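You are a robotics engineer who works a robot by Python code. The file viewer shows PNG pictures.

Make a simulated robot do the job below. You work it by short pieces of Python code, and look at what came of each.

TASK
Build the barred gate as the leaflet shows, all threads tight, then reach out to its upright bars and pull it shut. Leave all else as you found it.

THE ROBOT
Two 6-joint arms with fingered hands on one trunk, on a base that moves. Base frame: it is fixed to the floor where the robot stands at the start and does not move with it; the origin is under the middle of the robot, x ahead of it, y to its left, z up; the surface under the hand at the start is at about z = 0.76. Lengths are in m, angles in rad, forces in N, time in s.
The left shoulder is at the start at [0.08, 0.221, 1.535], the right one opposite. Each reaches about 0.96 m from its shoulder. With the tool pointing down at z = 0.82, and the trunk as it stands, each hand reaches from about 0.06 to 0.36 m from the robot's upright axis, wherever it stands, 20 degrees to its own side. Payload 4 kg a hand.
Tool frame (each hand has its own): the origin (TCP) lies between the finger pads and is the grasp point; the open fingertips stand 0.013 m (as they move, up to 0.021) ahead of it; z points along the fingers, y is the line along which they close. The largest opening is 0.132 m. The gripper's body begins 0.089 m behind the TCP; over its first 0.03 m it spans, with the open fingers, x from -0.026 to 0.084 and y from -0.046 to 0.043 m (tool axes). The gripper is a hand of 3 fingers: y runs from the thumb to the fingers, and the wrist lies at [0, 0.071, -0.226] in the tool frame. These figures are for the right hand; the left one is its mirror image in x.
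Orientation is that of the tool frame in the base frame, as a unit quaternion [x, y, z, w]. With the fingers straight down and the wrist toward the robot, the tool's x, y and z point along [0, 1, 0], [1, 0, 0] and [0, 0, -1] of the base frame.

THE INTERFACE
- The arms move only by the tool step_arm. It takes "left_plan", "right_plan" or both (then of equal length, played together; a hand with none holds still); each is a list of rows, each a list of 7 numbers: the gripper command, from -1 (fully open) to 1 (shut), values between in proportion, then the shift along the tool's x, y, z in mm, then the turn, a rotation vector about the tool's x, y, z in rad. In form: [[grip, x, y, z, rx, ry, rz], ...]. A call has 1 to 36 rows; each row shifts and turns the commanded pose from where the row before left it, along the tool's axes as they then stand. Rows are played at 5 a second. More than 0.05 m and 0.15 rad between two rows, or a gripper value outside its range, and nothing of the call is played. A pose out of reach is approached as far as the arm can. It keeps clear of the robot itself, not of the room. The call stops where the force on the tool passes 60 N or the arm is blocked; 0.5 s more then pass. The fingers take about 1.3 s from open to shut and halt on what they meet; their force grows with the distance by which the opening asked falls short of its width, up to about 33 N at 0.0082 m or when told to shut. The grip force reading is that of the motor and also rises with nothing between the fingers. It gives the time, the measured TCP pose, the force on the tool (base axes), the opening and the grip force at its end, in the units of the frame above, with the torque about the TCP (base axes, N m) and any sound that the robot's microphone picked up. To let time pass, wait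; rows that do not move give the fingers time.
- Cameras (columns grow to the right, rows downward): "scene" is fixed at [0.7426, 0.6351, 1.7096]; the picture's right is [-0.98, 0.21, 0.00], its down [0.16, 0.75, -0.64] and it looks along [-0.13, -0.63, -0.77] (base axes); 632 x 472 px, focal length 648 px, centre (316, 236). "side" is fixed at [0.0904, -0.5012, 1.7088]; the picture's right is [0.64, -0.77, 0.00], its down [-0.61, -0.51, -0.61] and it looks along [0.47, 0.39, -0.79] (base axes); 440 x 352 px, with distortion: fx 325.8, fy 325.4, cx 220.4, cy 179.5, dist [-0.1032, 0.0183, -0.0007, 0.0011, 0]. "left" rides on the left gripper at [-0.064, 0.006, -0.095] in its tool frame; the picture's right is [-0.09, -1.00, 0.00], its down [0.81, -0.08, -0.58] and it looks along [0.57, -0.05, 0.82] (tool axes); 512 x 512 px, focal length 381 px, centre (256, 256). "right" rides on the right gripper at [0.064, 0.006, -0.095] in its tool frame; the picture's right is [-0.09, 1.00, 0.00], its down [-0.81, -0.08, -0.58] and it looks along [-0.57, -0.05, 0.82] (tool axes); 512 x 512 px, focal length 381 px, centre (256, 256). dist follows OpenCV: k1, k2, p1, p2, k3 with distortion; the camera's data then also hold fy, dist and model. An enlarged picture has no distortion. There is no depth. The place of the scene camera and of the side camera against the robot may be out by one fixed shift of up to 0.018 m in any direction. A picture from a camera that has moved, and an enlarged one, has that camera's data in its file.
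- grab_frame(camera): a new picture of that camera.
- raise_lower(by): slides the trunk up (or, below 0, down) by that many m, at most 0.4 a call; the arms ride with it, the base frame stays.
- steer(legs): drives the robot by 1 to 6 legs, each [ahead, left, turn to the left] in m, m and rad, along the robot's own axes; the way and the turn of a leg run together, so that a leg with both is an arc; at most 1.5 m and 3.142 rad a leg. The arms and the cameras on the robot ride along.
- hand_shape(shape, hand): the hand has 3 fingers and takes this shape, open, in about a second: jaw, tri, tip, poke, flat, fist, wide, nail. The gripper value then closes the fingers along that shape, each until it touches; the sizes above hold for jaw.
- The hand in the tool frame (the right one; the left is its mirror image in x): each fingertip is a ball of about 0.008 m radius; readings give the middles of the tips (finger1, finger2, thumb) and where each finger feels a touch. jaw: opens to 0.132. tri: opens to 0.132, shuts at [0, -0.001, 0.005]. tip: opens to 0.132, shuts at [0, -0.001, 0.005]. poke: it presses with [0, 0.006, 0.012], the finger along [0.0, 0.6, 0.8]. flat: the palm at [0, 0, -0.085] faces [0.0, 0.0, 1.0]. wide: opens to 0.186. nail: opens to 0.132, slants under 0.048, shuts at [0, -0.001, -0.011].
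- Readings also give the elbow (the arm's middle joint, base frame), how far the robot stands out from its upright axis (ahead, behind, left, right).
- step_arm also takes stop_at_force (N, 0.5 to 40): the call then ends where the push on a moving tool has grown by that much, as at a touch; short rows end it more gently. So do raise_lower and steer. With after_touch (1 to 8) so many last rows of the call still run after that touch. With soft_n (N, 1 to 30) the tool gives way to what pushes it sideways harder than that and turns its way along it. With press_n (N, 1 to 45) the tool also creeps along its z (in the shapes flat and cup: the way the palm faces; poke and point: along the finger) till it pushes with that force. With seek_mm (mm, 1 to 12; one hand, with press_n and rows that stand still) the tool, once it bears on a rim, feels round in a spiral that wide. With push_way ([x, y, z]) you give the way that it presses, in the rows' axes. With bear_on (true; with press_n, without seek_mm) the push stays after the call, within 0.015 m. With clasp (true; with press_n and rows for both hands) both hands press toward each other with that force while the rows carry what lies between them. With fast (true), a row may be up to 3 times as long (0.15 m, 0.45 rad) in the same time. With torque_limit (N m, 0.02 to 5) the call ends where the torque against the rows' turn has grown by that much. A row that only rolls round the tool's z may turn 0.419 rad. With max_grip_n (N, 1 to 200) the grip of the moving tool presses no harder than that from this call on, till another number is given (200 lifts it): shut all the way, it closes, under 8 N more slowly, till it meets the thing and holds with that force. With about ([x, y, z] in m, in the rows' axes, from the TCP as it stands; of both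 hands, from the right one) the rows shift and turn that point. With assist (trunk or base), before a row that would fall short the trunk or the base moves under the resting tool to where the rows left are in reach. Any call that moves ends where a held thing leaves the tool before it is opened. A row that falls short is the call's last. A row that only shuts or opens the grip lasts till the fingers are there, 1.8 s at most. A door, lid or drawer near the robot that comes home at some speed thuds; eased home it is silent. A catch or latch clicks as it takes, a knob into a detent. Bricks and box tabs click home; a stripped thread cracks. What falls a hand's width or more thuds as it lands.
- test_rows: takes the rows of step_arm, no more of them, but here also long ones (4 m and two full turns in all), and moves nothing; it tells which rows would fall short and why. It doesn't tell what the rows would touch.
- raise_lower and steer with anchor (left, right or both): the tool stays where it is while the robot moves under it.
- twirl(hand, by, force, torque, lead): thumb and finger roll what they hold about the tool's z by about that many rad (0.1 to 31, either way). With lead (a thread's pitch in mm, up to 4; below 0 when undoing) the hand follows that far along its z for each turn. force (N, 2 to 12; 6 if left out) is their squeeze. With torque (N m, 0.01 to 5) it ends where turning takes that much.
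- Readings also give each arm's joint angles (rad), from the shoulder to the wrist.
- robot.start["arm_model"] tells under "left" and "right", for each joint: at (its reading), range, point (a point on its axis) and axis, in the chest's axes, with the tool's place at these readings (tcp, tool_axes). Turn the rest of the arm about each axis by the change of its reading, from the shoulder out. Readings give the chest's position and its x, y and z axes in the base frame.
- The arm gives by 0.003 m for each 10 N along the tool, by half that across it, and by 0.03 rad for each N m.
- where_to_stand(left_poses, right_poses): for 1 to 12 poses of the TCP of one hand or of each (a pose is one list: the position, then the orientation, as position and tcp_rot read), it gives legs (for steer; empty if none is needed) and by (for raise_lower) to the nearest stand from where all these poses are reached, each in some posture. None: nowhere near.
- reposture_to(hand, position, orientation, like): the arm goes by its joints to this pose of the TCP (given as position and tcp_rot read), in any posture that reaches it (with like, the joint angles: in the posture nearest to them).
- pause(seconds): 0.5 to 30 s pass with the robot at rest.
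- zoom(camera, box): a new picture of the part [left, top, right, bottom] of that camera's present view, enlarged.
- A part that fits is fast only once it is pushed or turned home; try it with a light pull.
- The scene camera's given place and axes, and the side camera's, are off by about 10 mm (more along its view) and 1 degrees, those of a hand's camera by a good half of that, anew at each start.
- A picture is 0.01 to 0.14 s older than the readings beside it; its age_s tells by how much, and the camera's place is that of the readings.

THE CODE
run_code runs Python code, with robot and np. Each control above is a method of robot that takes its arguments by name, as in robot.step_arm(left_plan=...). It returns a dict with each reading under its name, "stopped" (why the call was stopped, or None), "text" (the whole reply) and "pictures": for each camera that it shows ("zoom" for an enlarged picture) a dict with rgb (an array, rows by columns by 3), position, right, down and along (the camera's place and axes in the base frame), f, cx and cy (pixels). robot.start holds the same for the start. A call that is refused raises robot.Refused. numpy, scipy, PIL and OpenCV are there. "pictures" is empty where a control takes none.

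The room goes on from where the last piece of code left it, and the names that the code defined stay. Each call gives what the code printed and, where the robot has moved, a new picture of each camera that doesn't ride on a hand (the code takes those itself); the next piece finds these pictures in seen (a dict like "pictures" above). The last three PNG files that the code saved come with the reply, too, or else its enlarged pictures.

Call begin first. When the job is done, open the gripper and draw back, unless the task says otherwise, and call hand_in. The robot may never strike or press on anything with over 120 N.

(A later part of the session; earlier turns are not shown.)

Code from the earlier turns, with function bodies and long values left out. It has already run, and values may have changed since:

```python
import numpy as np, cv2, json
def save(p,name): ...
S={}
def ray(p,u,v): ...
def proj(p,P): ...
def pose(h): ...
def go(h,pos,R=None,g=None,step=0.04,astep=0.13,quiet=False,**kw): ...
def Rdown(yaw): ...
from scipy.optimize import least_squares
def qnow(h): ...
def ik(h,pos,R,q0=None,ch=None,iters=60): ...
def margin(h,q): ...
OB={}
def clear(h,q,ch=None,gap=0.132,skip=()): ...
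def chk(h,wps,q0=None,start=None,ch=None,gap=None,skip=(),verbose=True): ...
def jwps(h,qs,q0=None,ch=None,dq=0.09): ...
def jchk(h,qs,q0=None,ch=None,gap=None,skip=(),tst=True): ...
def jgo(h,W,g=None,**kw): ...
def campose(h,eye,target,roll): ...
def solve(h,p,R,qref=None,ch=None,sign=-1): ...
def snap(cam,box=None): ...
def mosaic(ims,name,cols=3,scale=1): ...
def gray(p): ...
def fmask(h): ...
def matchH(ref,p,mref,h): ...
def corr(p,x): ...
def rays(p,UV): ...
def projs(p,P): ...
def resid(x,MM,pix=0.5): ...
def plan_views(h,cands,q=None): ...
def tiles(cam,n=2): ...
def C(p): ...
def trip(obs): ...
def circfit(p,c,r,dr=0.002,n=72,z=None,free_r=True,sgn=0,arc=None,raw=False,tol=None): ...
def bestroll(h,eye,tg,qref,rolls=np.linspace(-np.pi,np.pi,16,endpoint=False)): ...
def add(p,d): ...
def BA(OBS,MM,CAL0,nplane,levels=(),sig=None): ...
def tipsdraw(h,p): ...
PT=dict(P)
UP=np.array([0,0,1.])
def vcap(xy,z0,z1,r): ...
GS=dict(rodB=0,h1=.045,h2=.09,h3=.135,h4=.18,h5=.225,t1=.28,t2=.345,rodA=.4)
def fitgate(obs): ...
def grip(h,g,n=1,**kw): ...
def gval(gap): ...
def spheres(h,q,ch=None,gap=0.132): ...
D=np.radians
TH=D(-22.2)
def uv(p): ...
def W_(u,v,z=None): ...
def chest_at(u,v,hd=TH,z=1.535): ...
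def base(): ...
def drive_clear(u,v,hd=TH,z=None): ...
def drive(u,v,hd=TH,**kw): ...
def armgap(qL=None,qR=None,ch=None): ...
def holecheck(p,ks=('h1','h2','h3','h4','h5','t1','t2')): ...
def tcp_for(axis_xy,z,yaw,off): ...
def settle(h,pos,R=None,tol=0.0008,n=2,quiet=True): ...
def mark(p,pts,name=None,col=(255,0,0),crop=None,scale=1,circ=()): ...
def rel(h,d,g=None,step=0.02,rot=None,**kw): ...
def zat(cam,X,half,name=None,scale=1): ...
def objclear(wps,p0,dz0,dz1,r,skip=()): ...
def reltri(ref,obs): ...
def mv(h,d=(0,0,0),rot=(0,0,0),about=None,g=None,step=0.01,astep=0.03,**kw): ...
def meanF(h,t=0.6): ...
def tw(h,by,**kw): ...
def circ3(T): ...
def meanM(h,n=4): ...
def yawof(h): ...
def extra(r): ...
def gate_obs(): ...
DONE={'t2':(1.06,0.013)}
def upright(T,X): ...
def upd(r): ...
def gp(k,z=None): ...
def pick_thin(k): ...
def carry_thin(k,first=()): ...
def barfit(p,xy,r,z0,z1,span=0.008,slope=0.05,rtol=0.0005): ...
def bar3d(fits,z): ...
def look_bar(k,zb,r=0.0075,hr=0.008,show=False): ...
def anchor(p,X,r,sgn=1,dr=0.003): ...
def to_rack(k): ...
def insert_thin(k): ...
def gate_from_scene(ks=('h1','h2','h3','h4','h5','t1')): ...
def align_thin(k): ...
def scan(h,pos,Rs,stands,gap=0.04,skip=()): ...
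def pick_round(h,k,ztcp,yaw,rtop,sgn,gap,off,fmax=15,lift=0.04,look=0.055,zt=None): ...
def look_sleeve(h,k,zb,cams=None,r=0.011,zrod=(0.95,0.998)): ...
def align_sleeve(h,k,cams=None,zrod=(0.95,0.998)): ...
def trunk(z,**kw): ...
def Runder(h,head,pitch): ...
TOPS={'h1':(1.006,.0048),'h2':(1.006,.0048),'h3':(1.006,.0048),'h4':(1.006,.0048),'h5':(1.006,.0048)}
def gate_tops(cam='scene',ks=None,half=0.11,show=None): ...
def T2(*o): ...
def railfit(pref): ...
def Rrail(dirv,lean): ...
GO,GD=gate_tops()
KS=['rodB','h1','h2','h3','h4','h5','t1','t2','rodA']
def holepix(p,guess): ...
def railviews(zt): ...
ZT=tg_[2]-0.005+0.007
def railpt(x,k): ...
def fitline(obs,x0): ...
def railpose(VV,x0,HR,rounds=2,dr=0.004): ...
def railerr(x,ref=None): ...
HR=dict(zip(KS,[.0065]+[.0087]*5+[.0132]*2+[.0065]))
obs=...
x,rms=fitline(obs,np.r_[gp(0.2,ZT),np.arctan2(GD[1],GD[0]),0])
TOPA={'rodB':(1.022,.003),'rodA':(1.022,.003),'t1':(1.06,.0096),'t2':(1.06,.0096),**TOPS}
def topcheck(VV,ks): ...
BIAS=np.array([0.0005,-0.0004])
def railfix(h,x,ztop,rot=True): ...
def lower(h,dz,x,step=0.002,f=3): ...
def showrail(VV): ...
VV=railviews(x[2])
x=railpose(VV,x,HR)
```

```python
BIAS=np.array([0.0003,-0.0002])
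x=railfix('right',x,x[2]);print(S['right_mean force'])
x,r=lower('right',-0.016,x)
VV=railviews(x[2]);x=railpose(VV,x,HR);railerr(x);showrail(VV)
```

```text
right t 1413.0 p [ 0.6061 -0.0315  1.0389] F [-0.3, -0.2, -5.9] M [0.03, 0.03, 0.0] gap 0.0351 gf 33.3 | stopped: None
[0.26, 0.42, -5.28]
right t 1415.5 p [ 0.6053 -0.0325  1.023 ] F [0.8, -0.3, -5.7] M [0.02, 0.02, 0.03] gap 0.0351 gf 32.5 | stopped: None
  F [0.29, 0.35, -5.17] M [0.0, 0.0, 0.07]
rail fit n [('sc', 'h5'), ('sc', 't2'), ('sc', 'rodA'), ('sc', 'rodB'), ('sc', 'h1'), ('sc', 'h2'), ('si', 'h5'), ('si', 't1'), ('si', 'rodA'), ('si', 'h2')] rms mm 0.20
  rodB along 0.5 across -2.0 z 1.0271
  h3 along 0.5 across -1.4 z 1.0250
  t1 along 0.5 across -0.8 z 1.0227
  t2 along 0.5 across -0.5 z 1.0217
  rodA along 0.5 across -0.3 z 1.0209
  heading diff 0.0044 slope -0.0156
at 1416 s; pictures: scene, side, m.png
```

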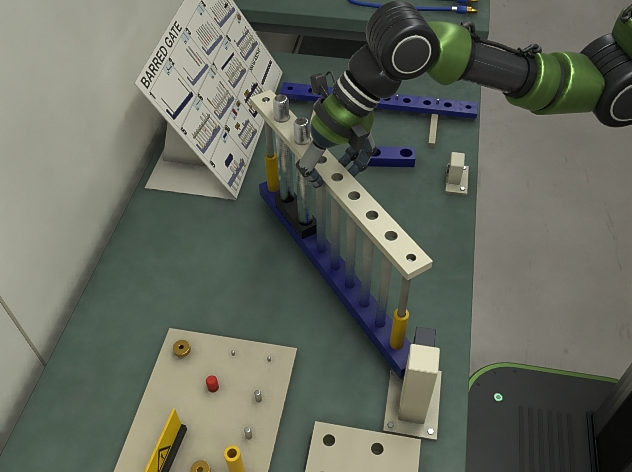

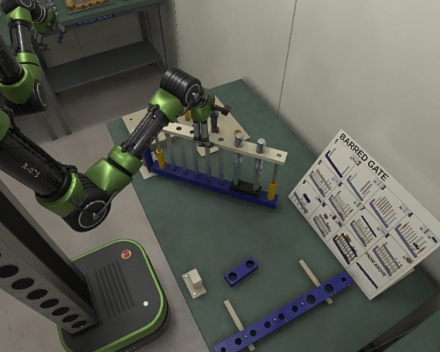

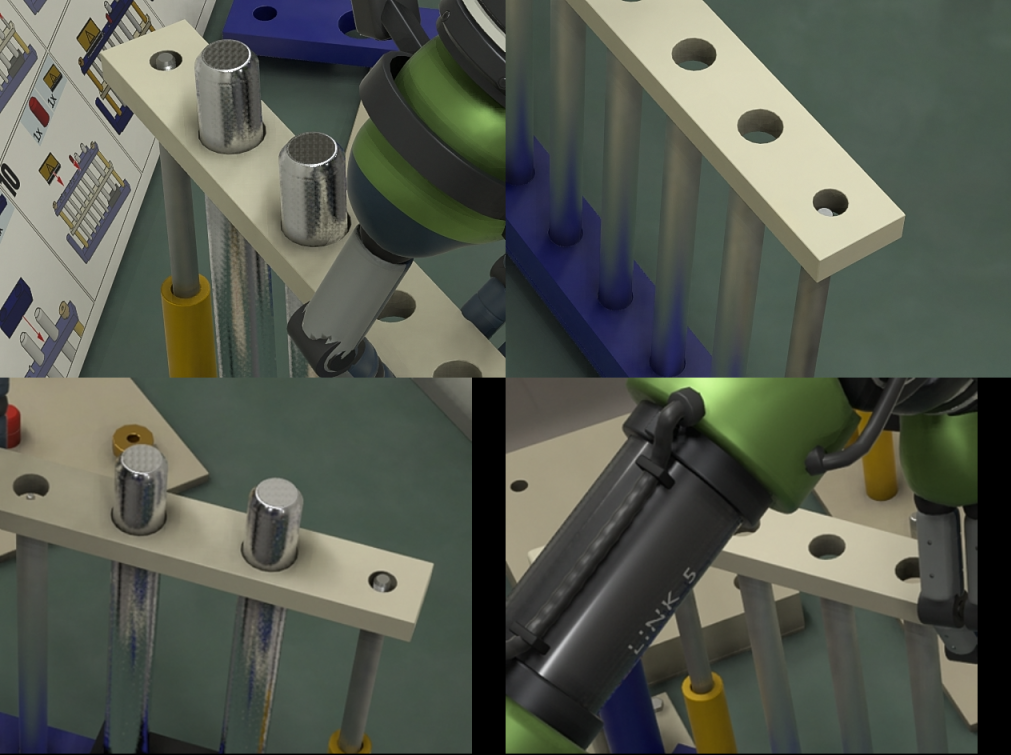

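```python
x=railfix('right',x,x[2]);print(S['right_mean force'])
VV=railviews(x[2]);x=railpose(VV,x,HR);railerr(x)
x,r=lower('right',-0.028,x,step=0.0015,f=4)
VV=railviews(x[2]);showrail(VV)
```

```text
right t 1416.8 p [ 0.6055 -0.0312  1.023 ] F [-0.2, 1.1, -5.8] M [0.01, 0.03, 0.01] gap 0.0351 gf 33.5 | stopped: None
[0.23, -0.28, -5.69]
rail fit n [('sc', 'h5'), ('sc', 't2'), ('sc', 'rodA'), ('sc', 'rodB'), ('sc', 'h1'), ('sc', 'h2'), ('si', 'h5'), ('si', 'rodA'), ('si', 'h2')] rms mm 0.23
  rodB along 0.1 across 0.0 z 1.0250
  h3 along 0.1 across 0.0 z 1.0245
  t1 along 0.1 across 0.0 z 1.0238
  t2 along 0.1 across 0.0 z 1.0235
  rodA along 0.1 across 0.0 z 1.0233
  heading diff 0.0000 slope -0.0044
right t 1421.4 p [ 0.6064 -0.0306  0.9945] F [0.5, -0.4, -4.1] M [-0.02, 0.02, -0.02] gap 0.0349 gf 32.4 | stopped: None
  F [0.09, -1.51, -5.33] M [-0.02, 0.01, 0.03]
at 1422 s; pictures: scene, side, m.png
```

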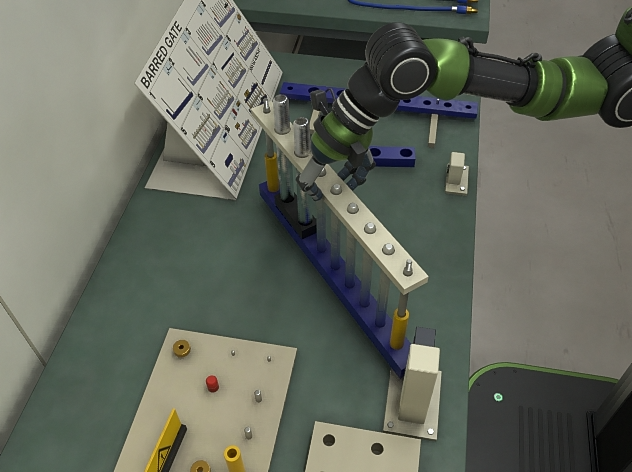

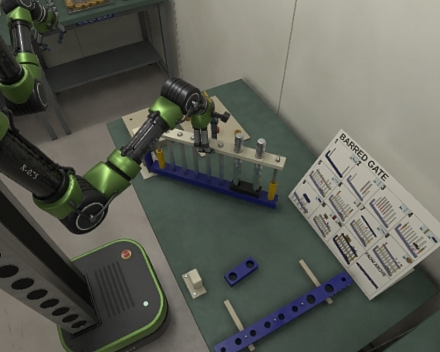

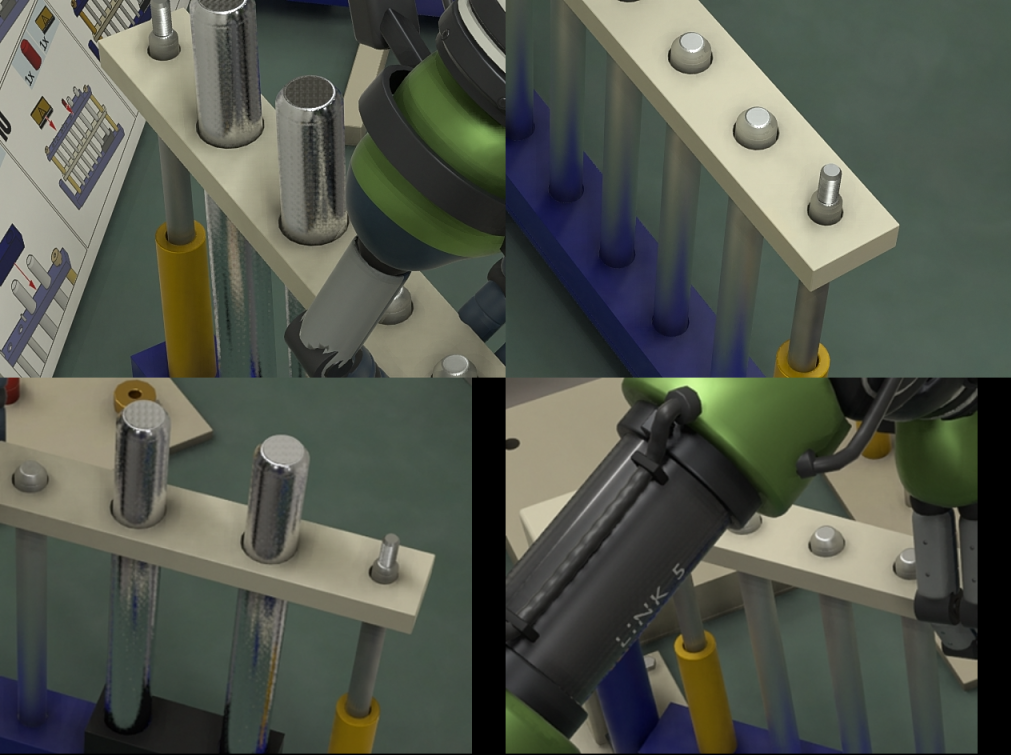

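```python
x,r=lower('right',0.95-pose('right')[0][2],x,step=0.003,f=4)
if not r['stopped']: x,r=lower('right',0.925-pose('right')[0][2],x,step=0.0015,f=4)
zat('scene',gp(0.2,0.99),0.13,'z1.png',1.4);zat('side',gp(0.2,0.97),0.15,'z2.png',2);
```

```text
right t 1425.3 p [ 0.6058 -0.0309  0.9517] F [1.8, -1.8, -4.5] M [0.01, -0.02, -0.02] gap 0.0349 gf 33.0 | stopped: None
  F [1.33, -2.58, -4.38] M [-0.03, -0.01, 0.02]
right t 1427.7 p [ 0.6063 -0.0317  0.9423] F [1.5, -1.8, -6.0] M [-0.03, 0.01, -0.01] gap 0.0349 gf 33.2 | stopped: stopped in row 7 (right hand): the force on the tool changed by as much as was asked; the commanded pose now lies on the row's line, as far along as the tool got
  F [1.05, -3.03, -6.28] M [-0.05, 0.01, 0.0]
at 1428 s; pictures: scene, side, z1.png, z2.png
```

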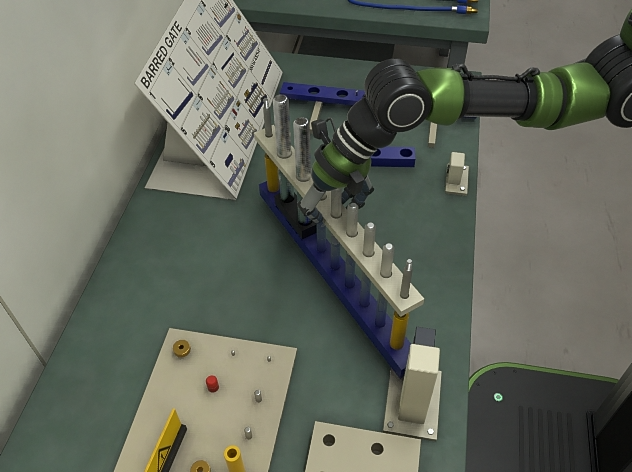

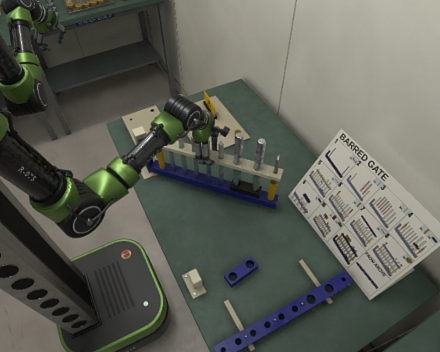

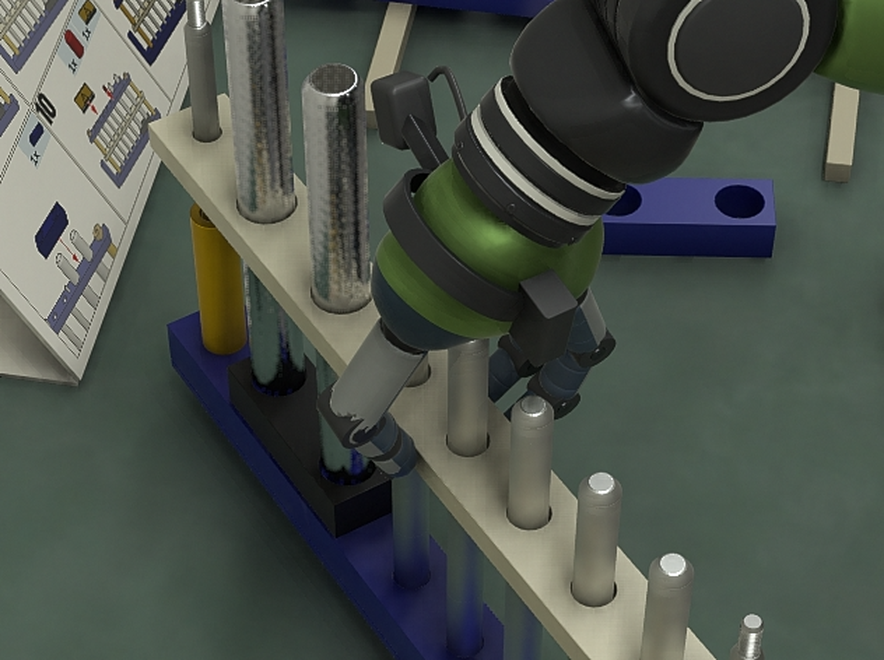

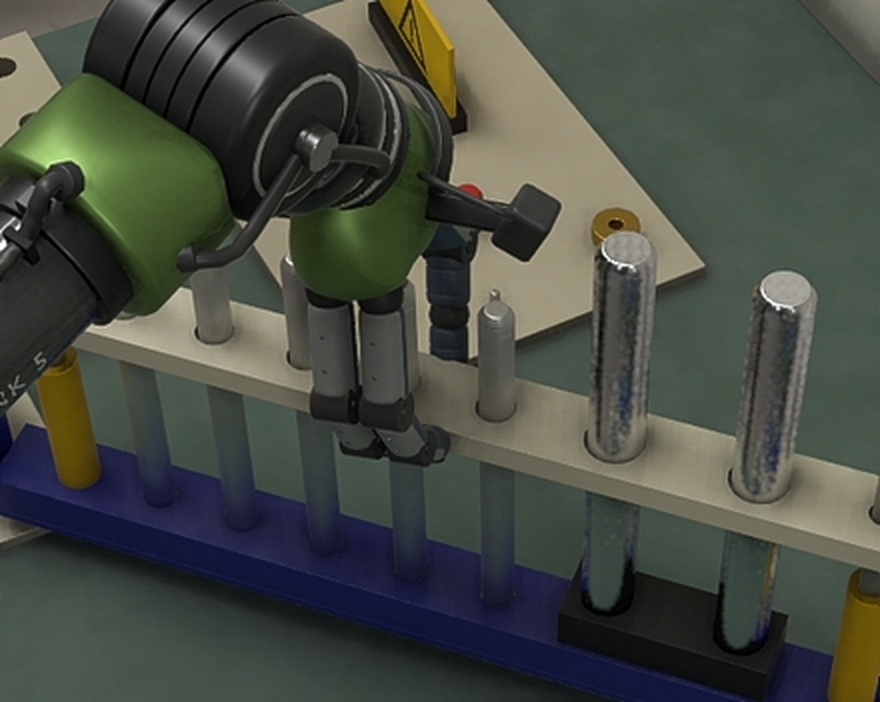

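```python
mv('right',np.r_[GD*0.0012,0]);print(meanF('right'))
x,r=lower('right',0.926-pose('right')[0][2],x,step=0.001,f=5)
zat('side',gp(0.2,0.97),0.15,'z2.png',2);
```

```text
right t 1428.5 p [ 0.6063 -0.0317  0.9424] F [1.6, -1.8, -7.0] M [-0.02, -0.02, 0.0] gap 0.0349 gf 33.1 | stopped: None
[ 0.7  -2.2  -6.03]
right t 1432.9 p [ 0.6062 -0.0308  0.9271] F [0.4, -1.3, -5.2] M [-0.04, 0.01, 0.0] gap 0.0349 gf 33.2 | stopped: None
  F [0.29, -1.91, -4.72] M [-0.05, -0.01, 0.02]
at 1433 s; pictures: scene, side, z2.png
```

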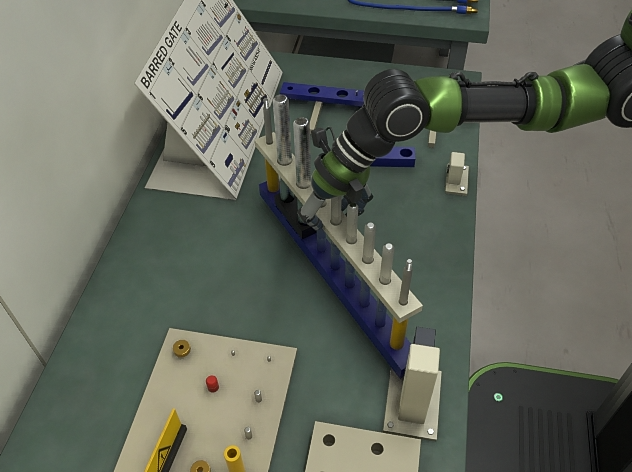

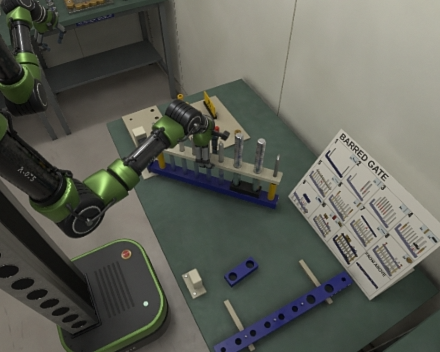

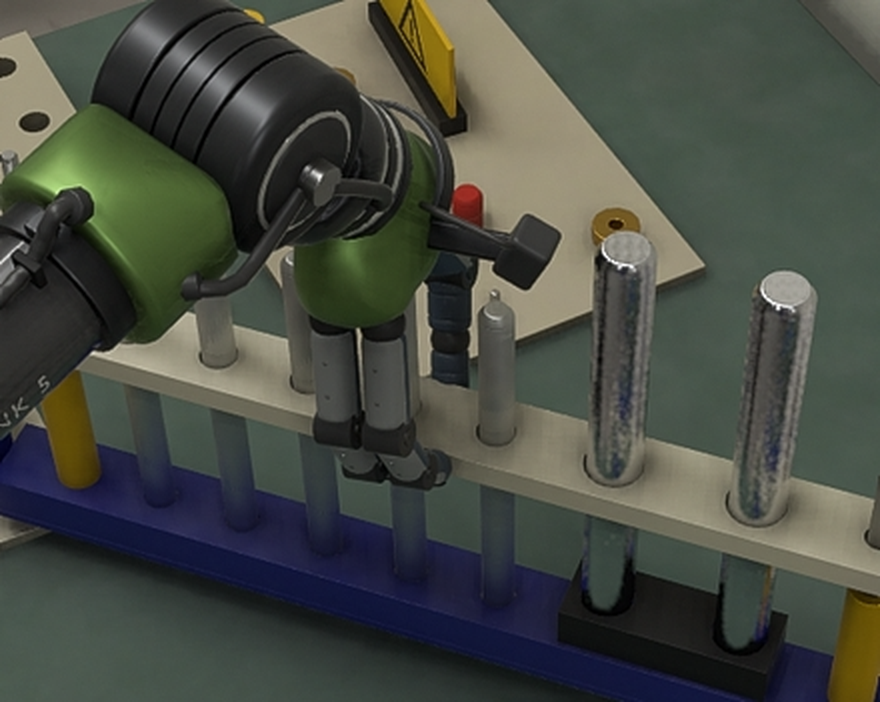

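```python
x,r=lower('right',-0.016,x,step=0.001,f=4)
if r['stopped']: mv('right',[0,0,0.001])
grip('right',gval(0.046),n=3);grip('right',gval(0.055))
r=mv('right',[0,0,0.13],step=0.01,stop_at_force=5)
go('right',W_(0.47,0.05,1.10),Rdown(D(-160)),step=0.03,astep=0.08)
upd(robot.pause(seconds=0.5))
zat('scene',gp(0.2,0.92),0.2,'z1.png',1.6);zat('side',gp(0.2,0.92),0.2,'z2.png',2);
```

```text
right t 1436.3 p [ 0.6074 -0.0306  0.9176] F [-0.2, -0.2, -2.0] M [0.07, 0.0, -0.04] gap 0.0349 gf 32.6 | stopped: stopped in row 12 (right hand): the force on the tool changed by as much as was asked; the commanded pose now lies on the row's line, as far along as the tool got
  F [-0.15, 0.04, -3.09] M [0.02, 0.01, 0.02]
right t 1437.3 p [ 0.6069 -0.031   0.9191] F [-0.9, 0.5, -4.9] M [-0.03, -0.01, 0.02] gap 0.0349 gf 32.7 | stopped: None
right t 1439.2 p [ 0.6072 -0.031   0.9193] F [-0.2, -0.2, 0.4] M [-0.05, -0.01, 0.03] gap 0.045 gf 0.2 | stopped: None
right t 1439.8 p [ 0.6072 -0.031   0.9193] F [-0.2, -0.2, 0.9] M [0.01, 0.03, -0.02] gap 0.0546 gf 0.1 | stopped: None
right t 1445.5 p [ 0.6056 -0.0319  1.0471] F [-0.6, 0.4, 0.4] M [0.01, -0.01, -0.04] gap 0.0549 gf 0.0 | stopped: None
right t 1447.4 p [ 0.4544 -0.1299  1.1005] F [-0.2, 0.0, -0.3] M [0.02, 0.01, 0.0] gap 0.0551 gf 0.1 | stopped: None
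   err mm [0.3488 1.3916 0.5   ] ang 0.003
at 1448 s; pictures: scene, side, z1.png, z2.png
```

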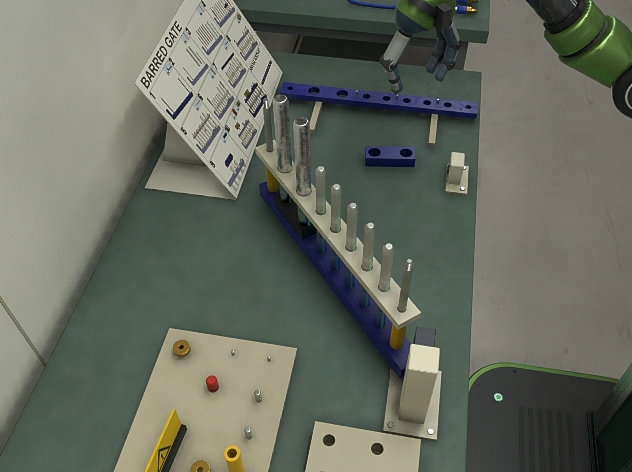

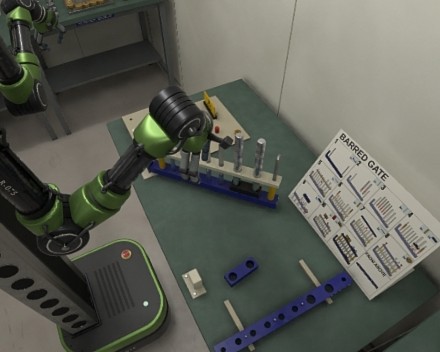

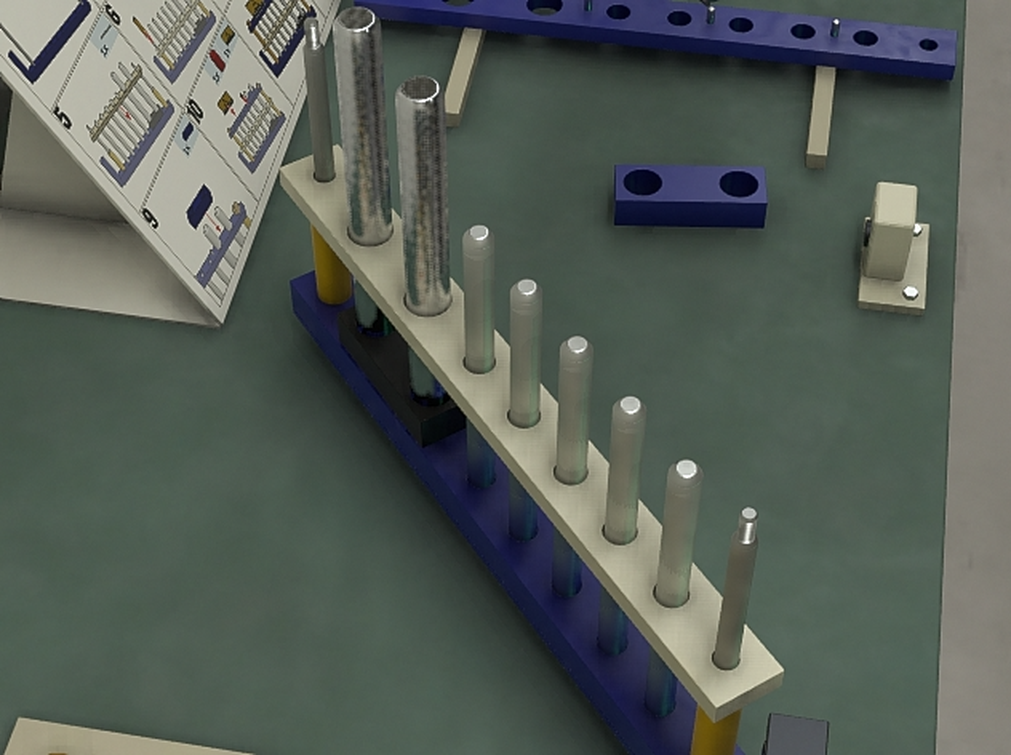

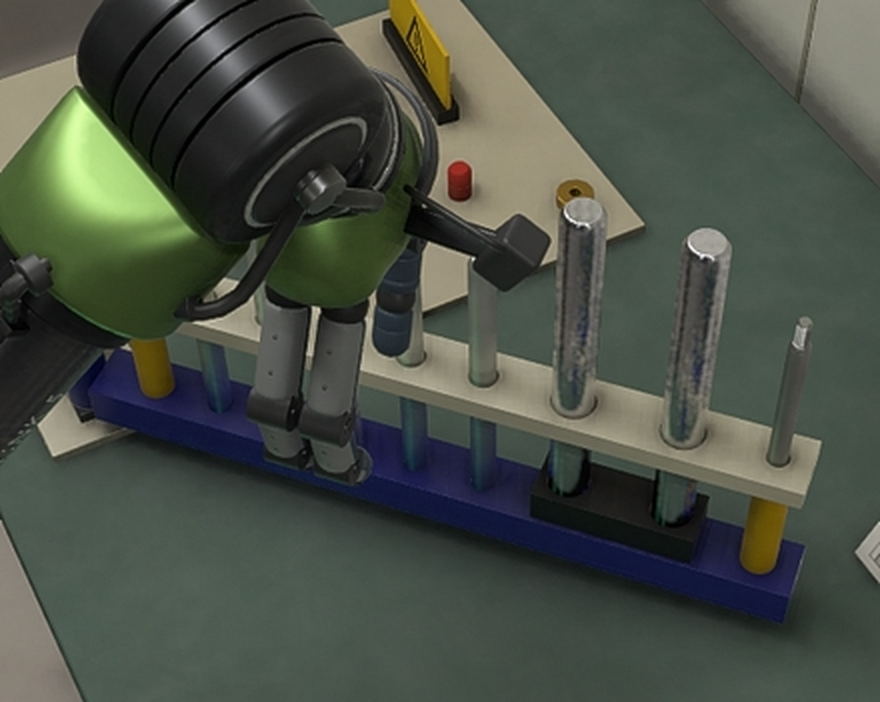

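```python
GO,GD=gate_tops();gate_obs()
zs=zat('scene',gp(0.2,0.92),0.2)
def hfrom(p,u_,v_,s,w):
    X=gp(s)+np.r_[-GD[1],GD[0],0]*w;o,d=ray(C(p),u_,v_);t=(X[:2]-o[:2])@d[:2]/(d[:2]@d[:2]);Y=o+d*t;return round(Y[2],4),round(np.linalg.norm(Y[:2]-X[:2])*1000,1)
print(hfrom(zs,280/1.6,168/1.6,0.42,0.0195),hfrom(zs,716/1.6,710/1.6,-0.02,0.0195),hfrom(zs,783/1.6,672/1.6,-0.02,-0.0195))
def gate_obs():
    OB['rodA']=vcap(gp('rodA'),.76,1.023,.007);OB['rodB']=vcap(gp('rodB'),.76,1.023,.007);OB['rail']=(gp(-0.03,.795),gp(0.415,.795),0.022)
    for k in DONE:OB['g'+k]=vcap(gp(k),.8,DONE[k][0],DONE[k][1])
    OB['gblk']=(gp('t1',.822),gp('t2',.822),0.02);OB['slA']=vcap(gp('rodA'),.8,.895,.011);OB['slB']=vcap(gp('rodB'),.8,.895,.011)
    for nm,z in RAILS.items():OB[nm]=(gp(-0.01,z),gp(0.41,z),0.018)
RAILS={'mid':0.895};gate_obs()
for st in ((0.03,0.25,TH,1.5),(0,0.15,TH,1.53),(0.02,0.12,TH,1.53),(0.04,0.1,TH,1.53)):
    ch0=chest_at(*st);print(st)
    for nm,pos,y in (('sl3',np.r_[PT['sl3'][:2],.843],-150),('sl4',np.r_[PT['sl4'][:2],.843],-150),('B hi',gp('rodB',1.12),-160),('A hi',gp('rodA',1.12),-165),('A lo',gp('rodA',0.99),-165)):
        q,e=ik('left',pos,Rdown(D(y)),np.array([0,0.3,1.3,-0.5,-1.3,-2.3]),ch0);print('  ',nm,round(e,4),np.round(q,2),clear('left',q,ch0,0.03,('sl3','sl4','rodA')))
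```

```text
gate [0.5432 0.1513] -70.31868061432569 n 5 res [-0.1  0.2 -0.   0.  -0.  -0.   0.  -0.   0.1 -0.2]
(np.float64(0.909), np.float64(1.0)) (np.float64(0.9063), np.float64(0.6)) (np.float64(0.9074), np.float64(0.6))
(0.03, 0.25, np.float64(-0.38746309394274114), 1.5)
   sl3 0.0 [ 0.11  0.34  1.07 -0.59 -0.98 -2.11] (0.07, 'f-table')
   sl4 0.0 [ 0.22  0.37  1.02 -0.55 -0.9  -2.22] (0.07, 'th-table')
   B hi 0.0 [-0.55  0.07  2.29 -0.74 -2.   -2.3 ] (0.083, 'th-rodB')
   A hi 0.0126 [-0.71  1.12  0.49 -0.67 -1.45 -1.76] (0.052, 'f-gt2')
   A lo 0.0572 [-0.71  1.13  0.13 -0.71 -1.17 -1.55] (-0.005, 'th-gt2')
(0, 0.15, np.float64(-0.38746309394274114), 1.53)
   sl3 0.0 [ 0.28  0.61  0.52 -0.67 -0.65 -2.08] (0.07, 'f-table')
   sl4 0.0083 [ 0.39  0.84  0.08 -0.84 -0.43 -1.94] (0.073, 'th-table')
   B hi 0.0001 [-0.23 -0.01  2.28 -0.57 -1.78 -2.44] (0.083, 'th-rodB')
   A hi 0.0001 [-0.57  1.01  0.61 -0.66 -1.39 -1.88] (0.055, 'f-gt2')
   A lo 0.0351 [-0.57  1.12  0.03 -0.75 -1.01 -1.58] (0.011, 'th-gt2')
(0.02, 0.12, np.float64(-0.38746309394274114), 1.53)
   sl3 0.0001 [ 0.35  0.55  0.64 -0.59 -0.66 -2.2 ] (0.07, 'f-table')
   sl4 0.0016 [ 0.45  0.77  0.21 -0.73 -0.44 -2.1 ] (0.07, 'f-table')
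   B hi 0.0 [-0.14 -0.08  2.35 -0.53 -1.75 -2.5 ] (0.083, 'th-rodB')
   A hi 0.0001 [-0.54  0.85  0.93 -0.64 -1.5  -2.  ] (0.055, 'f-gt2')
   A lo 0.0005 [-0.54  1.02  0.21 -0.75 -1.07 -1.63] (0.009, 'cam-gt2')
(0.04, 0.1, np.float64(-0.38746309394274114), 1.53)
   sl3 0.0 [ 0.4   0.49  0.74 -0.53 -0.67 -2.3 ] (0.07, 'f-table')
   sl4 0.0001 [ 0.5   0.65  0.45 -0.55 -0.51 -2.33] (0.07, 'f-table')
   B hi 0.0 [-0.08 -0.14  2.4  -0.49 -1.73 -2.54] (0.083, 'th-rodB')
   A hi 0.0 [-0.53  0.75  1.12 -0.63 -1.56 -2.05] (0.055, 'f-gt2')
   A lo 0.0 [-0.53  0.75  0.73 -0.67 -1.26 -1.82] (0.009, 'cam-gt2')
at 1448 s; pictures: 1243_zoom.png, 1245_zoom.png
```

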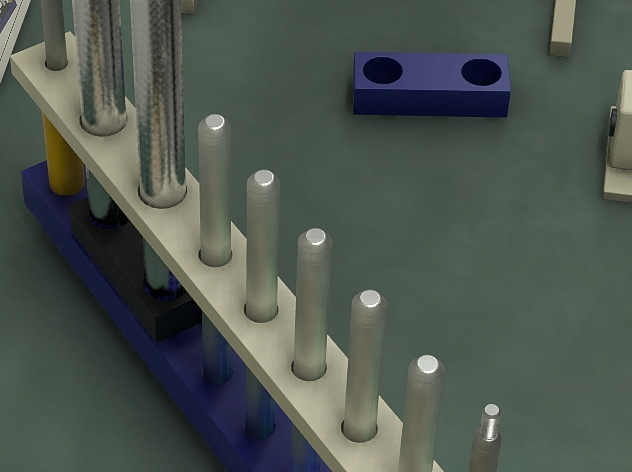

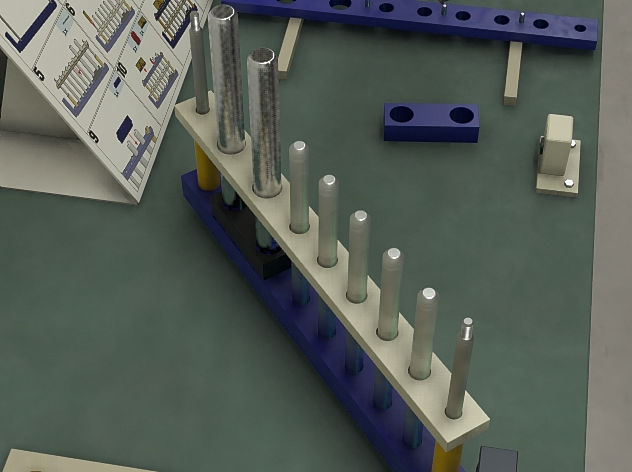

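```python
import inspect
p=snap('scene');save(p,'a.png') if False else None
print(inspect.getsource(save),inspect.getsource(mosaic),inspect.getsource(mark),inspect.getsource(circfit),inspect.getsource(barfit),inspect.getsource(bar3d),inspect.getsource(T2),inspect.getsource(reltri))
tiles('scene',2);tiles('side',2)
```

```text
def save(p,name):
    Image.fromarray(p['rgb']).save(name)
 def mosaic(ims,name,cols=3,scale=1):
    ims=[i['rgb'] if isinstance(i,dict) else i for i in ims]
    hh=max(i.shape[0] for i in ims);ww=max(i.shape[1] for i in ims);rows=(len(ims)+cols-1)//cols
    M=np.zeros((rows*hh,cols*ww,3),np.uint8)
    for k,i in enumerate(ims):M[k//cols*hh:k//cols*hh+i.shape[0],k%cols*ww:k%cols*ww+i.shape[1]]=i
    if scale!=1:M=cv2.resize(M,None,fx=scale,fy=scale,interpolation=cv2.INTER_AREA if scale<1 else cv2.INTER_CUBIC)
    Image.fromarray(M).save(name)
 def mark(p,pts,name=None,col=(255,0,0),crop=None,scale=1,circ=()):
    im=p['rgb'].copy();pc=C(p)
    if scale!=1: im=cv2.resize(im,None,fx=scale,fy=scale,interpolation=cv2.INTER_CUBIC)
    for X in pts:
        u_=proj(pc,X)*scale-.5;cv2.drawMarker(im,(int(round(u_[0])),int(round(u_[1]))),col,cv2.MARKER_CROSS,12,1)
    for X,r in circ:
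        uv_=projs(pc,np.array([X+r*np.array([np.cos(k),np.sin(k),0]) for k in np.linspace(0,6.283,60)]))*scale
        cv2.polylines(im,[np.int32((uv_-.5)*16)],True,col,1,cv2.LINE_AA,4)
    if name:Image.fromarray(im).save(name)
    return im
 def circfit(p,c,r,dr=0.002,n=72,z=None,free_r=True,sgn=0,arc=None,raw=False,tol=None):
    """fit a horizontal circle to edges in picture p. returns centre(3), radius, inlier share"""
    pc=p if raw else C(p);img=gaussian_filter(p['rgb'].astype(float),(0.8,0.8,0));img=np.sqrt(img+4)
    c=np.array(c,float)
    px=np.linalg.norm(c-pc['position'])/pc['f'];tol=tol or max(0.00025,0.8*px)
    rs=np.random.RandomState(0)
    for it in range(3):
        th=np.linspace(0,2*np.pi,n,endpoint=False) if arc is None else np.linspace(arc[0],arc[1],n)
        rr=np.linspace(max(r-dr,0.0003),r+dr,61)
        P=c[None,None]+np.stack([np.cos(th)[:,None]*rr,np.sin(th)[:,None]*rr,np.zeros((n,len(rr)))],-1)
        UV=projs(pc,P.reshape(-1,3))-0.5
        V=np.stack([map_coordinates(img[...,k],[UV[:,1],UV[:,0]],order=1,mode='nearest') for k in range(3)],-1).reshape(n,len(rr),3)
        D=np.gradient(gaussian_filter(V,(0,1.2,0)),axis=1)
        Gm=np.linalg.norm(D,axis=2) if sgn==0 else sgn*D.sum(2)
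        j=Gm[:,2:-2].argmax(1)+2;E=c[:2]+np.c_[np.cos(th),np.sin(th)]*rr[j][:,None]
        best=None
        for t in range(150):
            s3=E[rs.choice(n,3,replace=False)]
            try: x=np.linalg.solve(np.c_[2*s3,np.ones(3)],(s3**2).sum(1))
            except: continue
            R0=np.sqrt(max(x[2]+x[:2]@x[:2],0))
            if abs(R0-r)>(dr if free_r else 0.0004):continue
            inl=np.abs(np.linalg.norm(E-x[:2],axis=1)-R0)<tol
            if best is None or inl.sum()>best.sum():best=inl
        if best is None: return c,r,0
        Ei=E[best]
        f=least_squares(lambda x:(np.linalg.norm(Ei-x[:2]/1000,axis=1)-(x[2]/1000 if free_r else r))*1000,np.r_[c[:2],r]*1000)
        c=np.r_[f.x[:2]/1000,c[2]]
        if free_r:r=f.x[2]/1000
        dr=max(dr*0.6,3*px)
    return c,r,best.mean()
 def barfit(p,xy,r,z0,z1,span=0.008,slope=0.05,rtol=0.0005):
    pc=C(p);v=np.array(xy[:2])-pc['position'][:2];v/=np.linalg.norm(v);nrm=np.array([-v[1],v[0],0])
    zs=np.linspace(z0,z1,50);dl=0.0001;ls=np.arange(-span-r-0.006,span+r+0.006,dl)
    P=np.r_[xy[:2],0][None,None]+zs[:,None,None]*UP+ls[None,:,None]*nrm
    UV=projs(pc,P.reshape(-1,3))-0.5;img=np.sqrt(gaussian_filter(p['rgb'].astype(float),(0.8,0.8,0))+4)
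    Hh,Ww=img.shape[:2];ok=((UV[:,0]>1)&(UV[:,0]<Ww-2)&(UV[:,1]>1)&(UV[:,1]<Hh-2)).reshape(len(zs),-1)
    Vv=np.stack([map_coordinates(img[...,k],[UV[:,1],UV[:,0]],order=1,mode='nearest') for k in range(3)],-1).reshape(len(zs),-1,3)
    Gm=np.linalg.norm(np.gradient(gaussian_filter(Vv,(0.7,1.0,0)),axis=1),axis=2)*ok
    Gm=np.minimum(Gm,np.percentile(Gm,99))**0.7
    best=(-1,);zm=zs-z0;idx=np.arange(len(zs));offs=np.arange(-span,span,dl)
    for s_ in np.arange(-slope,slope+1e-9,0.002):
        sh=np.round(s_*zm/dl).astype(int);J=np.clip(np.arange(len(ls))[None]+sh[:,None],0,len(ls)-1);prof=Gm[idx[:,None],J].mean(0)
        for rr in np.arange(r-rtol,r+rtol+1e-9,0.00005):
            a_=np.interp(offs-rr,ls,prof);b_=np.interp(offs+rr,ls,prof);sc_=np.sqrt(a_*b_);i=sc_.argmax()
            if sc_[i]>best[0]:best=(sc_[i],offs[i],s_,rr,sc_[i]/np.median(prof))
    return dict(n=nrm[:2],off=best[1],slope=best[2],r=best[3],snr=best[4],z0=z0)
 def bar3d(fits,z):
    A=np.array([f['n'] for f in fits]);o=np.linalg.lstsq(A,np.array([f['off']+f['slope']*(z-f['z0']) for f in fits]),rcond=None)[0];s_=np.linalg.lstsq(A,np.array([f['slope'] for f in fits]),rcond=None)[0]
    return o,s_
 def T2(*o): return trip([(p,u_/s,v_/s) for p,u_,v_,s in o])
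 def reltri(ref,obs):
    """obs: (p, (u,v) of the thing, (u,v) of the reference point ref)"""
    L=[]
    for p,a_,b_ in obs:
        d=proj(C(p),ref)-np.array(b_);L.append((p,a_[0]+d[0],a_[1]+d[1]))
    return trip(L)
at 1448 s; pictures: 1254_zoom.png, 1255_zoom.png, 1256_zoom.png
```

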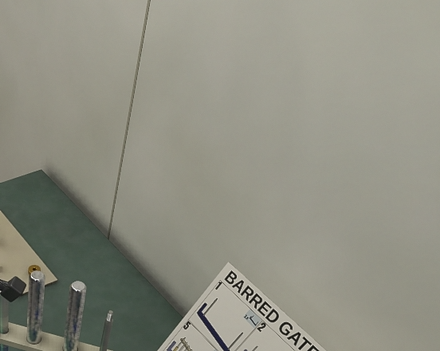

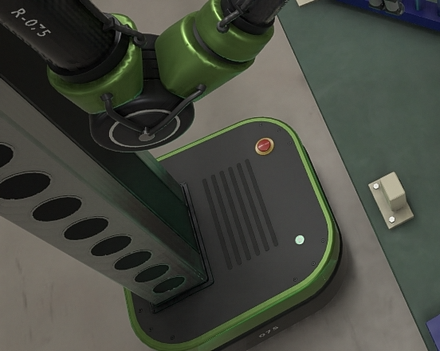

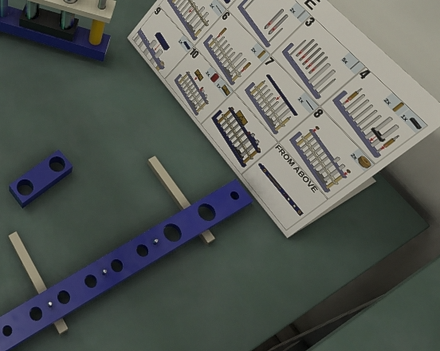

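```python
save(tiles('scene',2),'sc.png');save(tiles('side',2),'sd.png')
```

```text
at 1448 s; pictures: sc.png, sd.png
```

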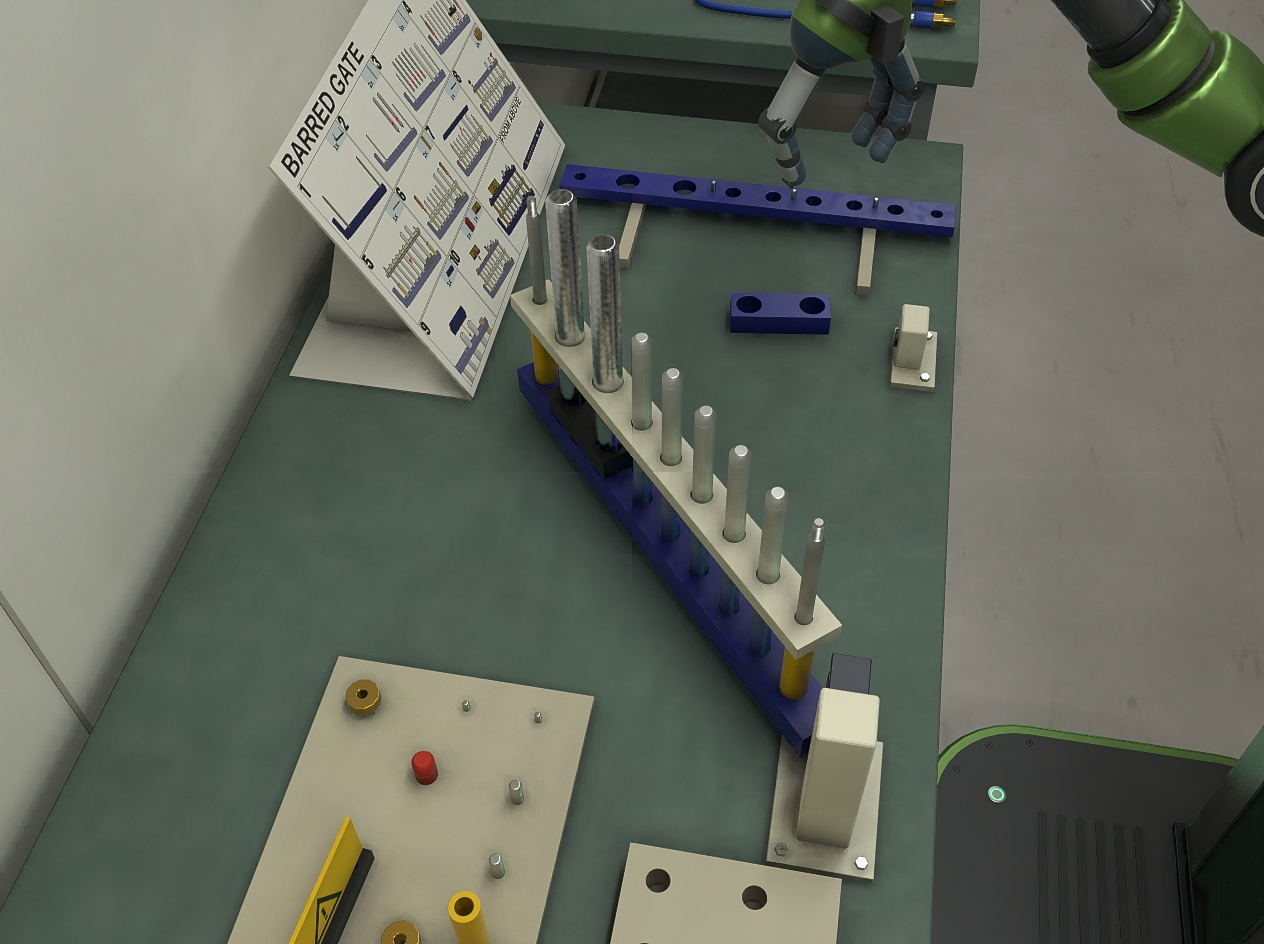

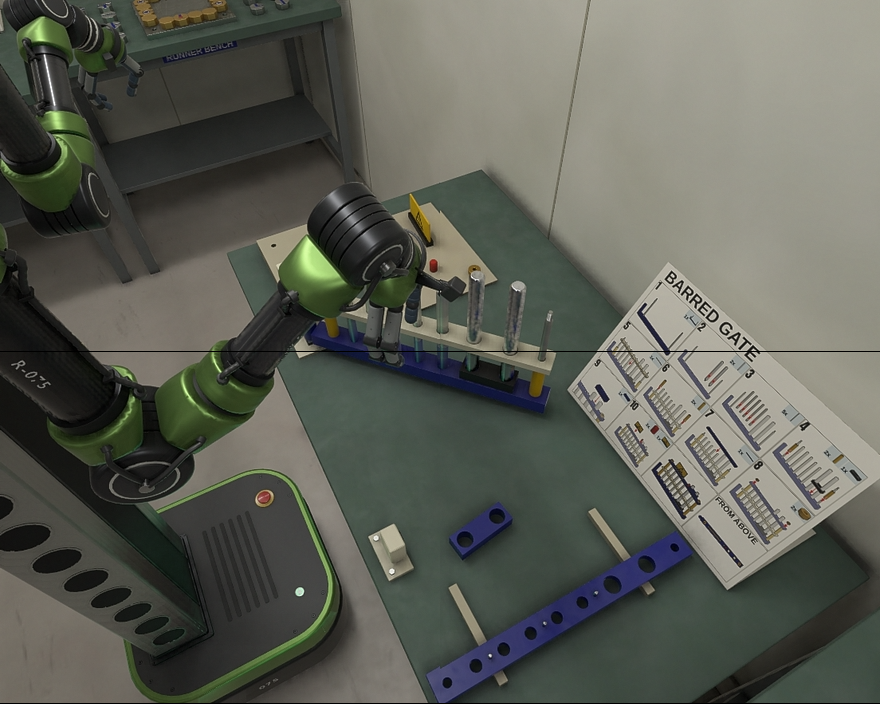

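```python
print(qnow('left'),qnow('right'),base(),uv(base()))
print(drive_clear(0.04,0.10,TH,1.53))
ch=chest_at(0.04,0.10,TH,1.53)
for nm,pos,yaw in (('sl3',np.r_[PT['sl3'][:2],1.12],-150),('sl3',np.r_[PT['sl3'][:2],0.843],-150),('sl4',np.r_[PT['sl4'][:2],0.843],-150),('B',gp('rodB',1.12),-160),('B',gp('rodB',0.99),-160),('A',gp('rodA',1.12),-165),('A',gp('rodA',0.99),-165)):
    q=solve('left',pos,Rdown(D(yaw)),qref=np.array([0.3,0.25,2.2,0,-1.5,-2.5]),ch=ch)
    print(nm,pos,None if q is None else (np.round(q,2),round(margin('left',q),2),clear('left',q,ch,0.038,('sl3','sl4','rodA','rodB')),armgap(q,None,ch)))
```

```text
[ 1.36   0.033  2.11   0.508 -1.491  1.993] [ 0.077 -0.028  2.334  0.489 -1.758  2.562] [ 0.1227  0.2189 -0.383 ] [0.0309 0.249 ]
(0.126, 'th-gt1', 'right')
sl3 [0.8144 0.2912 1.12  ] (array([ 0.4 ,  0.47,  1.61, -0.32, -1.45, -2.69]), 0.31, (0.194, 'elbow-gh1'), 0.292)
sl3 [0.8144 0.2912 0.843 ] (array([ 0.4 ,  0.49,  0.74, -0.53, -0.67, -2.3 ]), 0.7, (0.07, 'f-table'), 0.292)
sl4 [0.8371 0.3469 0.843 ] (array([ 0.5 ,  0.65,  0.44, -0.55, -0.51, -2.33]), 0.41, (0.07, 'f-table'), 0.292)
B [0.5432 0.1513 1.12  ] (array([-0.08, -0.14,  2.4 , -0.49, -1.73, -2.54]), 0.16, (0.104, 'f-gh1'), 0.292)
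B [0.5432 0.1513 0.99  ] (array([-0.08, -0.28,  2.12, -0.5 , -1.35, -2.34]), 0.44, (0.025, 'f-gh1'), 0.292)
A [ 0.6779 -0.2254  1.12  ] (array([-0.53,  0.75,  1.12, -0.63, -1.56, -2.06]), 0.45, (0.056, 'f-gt2'), 0.084)
A [ 0.6779 -0.2254  0.99  ] (array([-0.53,  0.75,  0.73, -0.67, -1.26, -1.82]), 0.7, (0.009, 'cam-gt2'), 0.065)
at 1448 s; pictures: none, as the robot has not moved
```

```python
for yaw in (-150,-135,-120):
  for z in (1.12,0.985):
    q=solve('left',gp('rodA',z),Rdown(D(yaw)),qref=np.array([-0.53,0.75,1.12,-0.63,-1.56,-2.06]),ch=ch)
    print(yaw,z,None if q is None else (np.round(q,2),round(margin('left',q),2),clear('left',q,ch,0.038,('rodA',)),armgap(q,None,ch)))
trunk(1.53);drive(0.04,0.10)
q1=solve('left',np.r_[PT['sl3'][:2],1.05],Rdown(D(-150)),qref=np.array([0.3,0.25,2.2,0,-1.5,-2.5]))
W,Q=jchk('left',[[0.6,0.25,2.2,0.5,-1.5,2.0],[0.6,0.25,2.2,-0.4,-1.5,-2.5],q1])
print(min(armgap(q) for q in Q),min(w[0][2] for w in W))
```

```text
-150 1.12 (array([-0.54,  0.81,  1.  , -0.69, -1.68, -1.82]), 0.33, (0.061, 'f-gt2'), 0.082)
-150 0.985 (array([-0.54,  0.88,  0.47, -0.72, -1.33, -1.52]), 0.43, (0.007, 'cam-gt2'), 0.066)
-135 1.12 (array([-0.54,  0.89,  0.86, -0.71, -1.8 , -1.58]), 0.21, (0.058, 'th-gt2'), 0.084)
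-135 0.985 None
-120 1.12 (array([-0.53,  0.97,  0.69, -0.67, -1.89, -1.32]), 0.11, (0.053, 'th-gt2'), 0.09)
-120 0.985 None
chest [0.1233, 0.2177, 1.5276] None
base [ 0.0732  0.0768 -0.385 ] [0.0388 0.0988] stopped None
rows 70 clear (0.132, 'elbow-rodB', 69) min|q5| 1.29 end [0.8144 0.2912 1.05  ]
every row is in reach
0.292 1.0500030890282566
at 1451 s; pictures: scene, side
```

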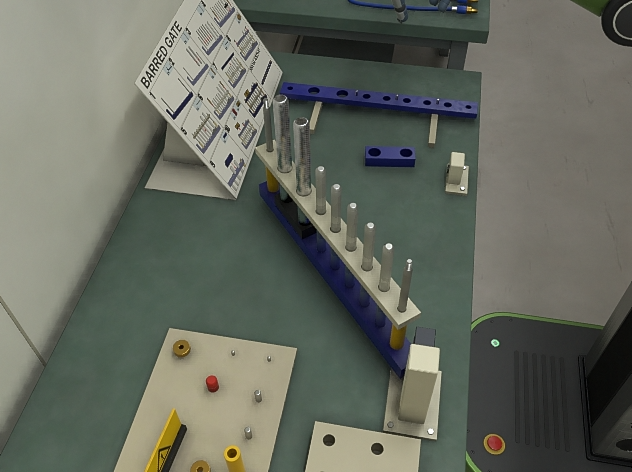

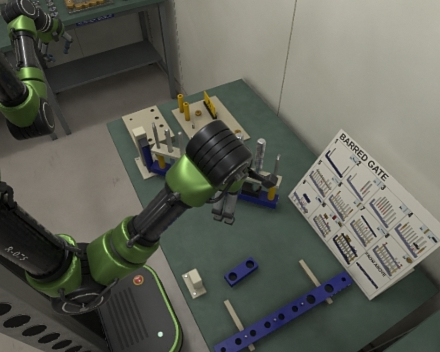

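```python
qr=qnow('right').copy();qr[0]=-0.75
WR,QR=jchk('right',[qr]);print(uv(WR[-1][0]))
r=jgo('right',WR)
W,Q=jchk('left',[[0.6,0.25,2.2,0.5,-1.5,2.0],[0.6,0.25,2.2,-0.4,-1.5,-2.5],q1])
r=jgo('left',W);print(qnow('left'))
chk('left',[(np.r_[PT['sl3'][:2],0.90],Rdown(D(-150)))],skip=('sl3',))
```

```text
rows 10 clear (0.176, 'th-gt1', 3) min|q5| 1.77 end [0.3767 0.0192 1.13  ]
every row is in reach
[0.3415 0.1601]
right t 1453.7 p [0.3735 0.0153 1.1304] F [-0.5, 1.0, 0.9] M [-0.01, 0.05, 0.02] gap 0.0551 gf 0.0 | stopped: None
   err mm [-3.2179 -3.9347  0.4172] ang 0.0097
rows 70 clear (0.132, 'elbow-rodB', 69) min|q5| 1.29 end [0.8134 0.2886 1.0526]
every row is in reach
left t 1469.4 p [0.8123 0.2886 1.0549] F [0.5, -0.5, -0.4] M [-0.01, 0.02, 0.0] gap 0.0367 gf 0.0 | stopped: None
   err mm [-1.0556  0.0289  2.2938] ang 0.0061
[ 0.386  0.412  1.513 -0.344 -1.306 -2.641]
  err 0.0000 margin 0.39 jump 0.08 minq5 0.87 clear (0.042, 'th-sl4') q [ 0.39  0.42  1.03 -0.43 -0.87 -2.45]
at 1469 s; pictures: scene, side
```

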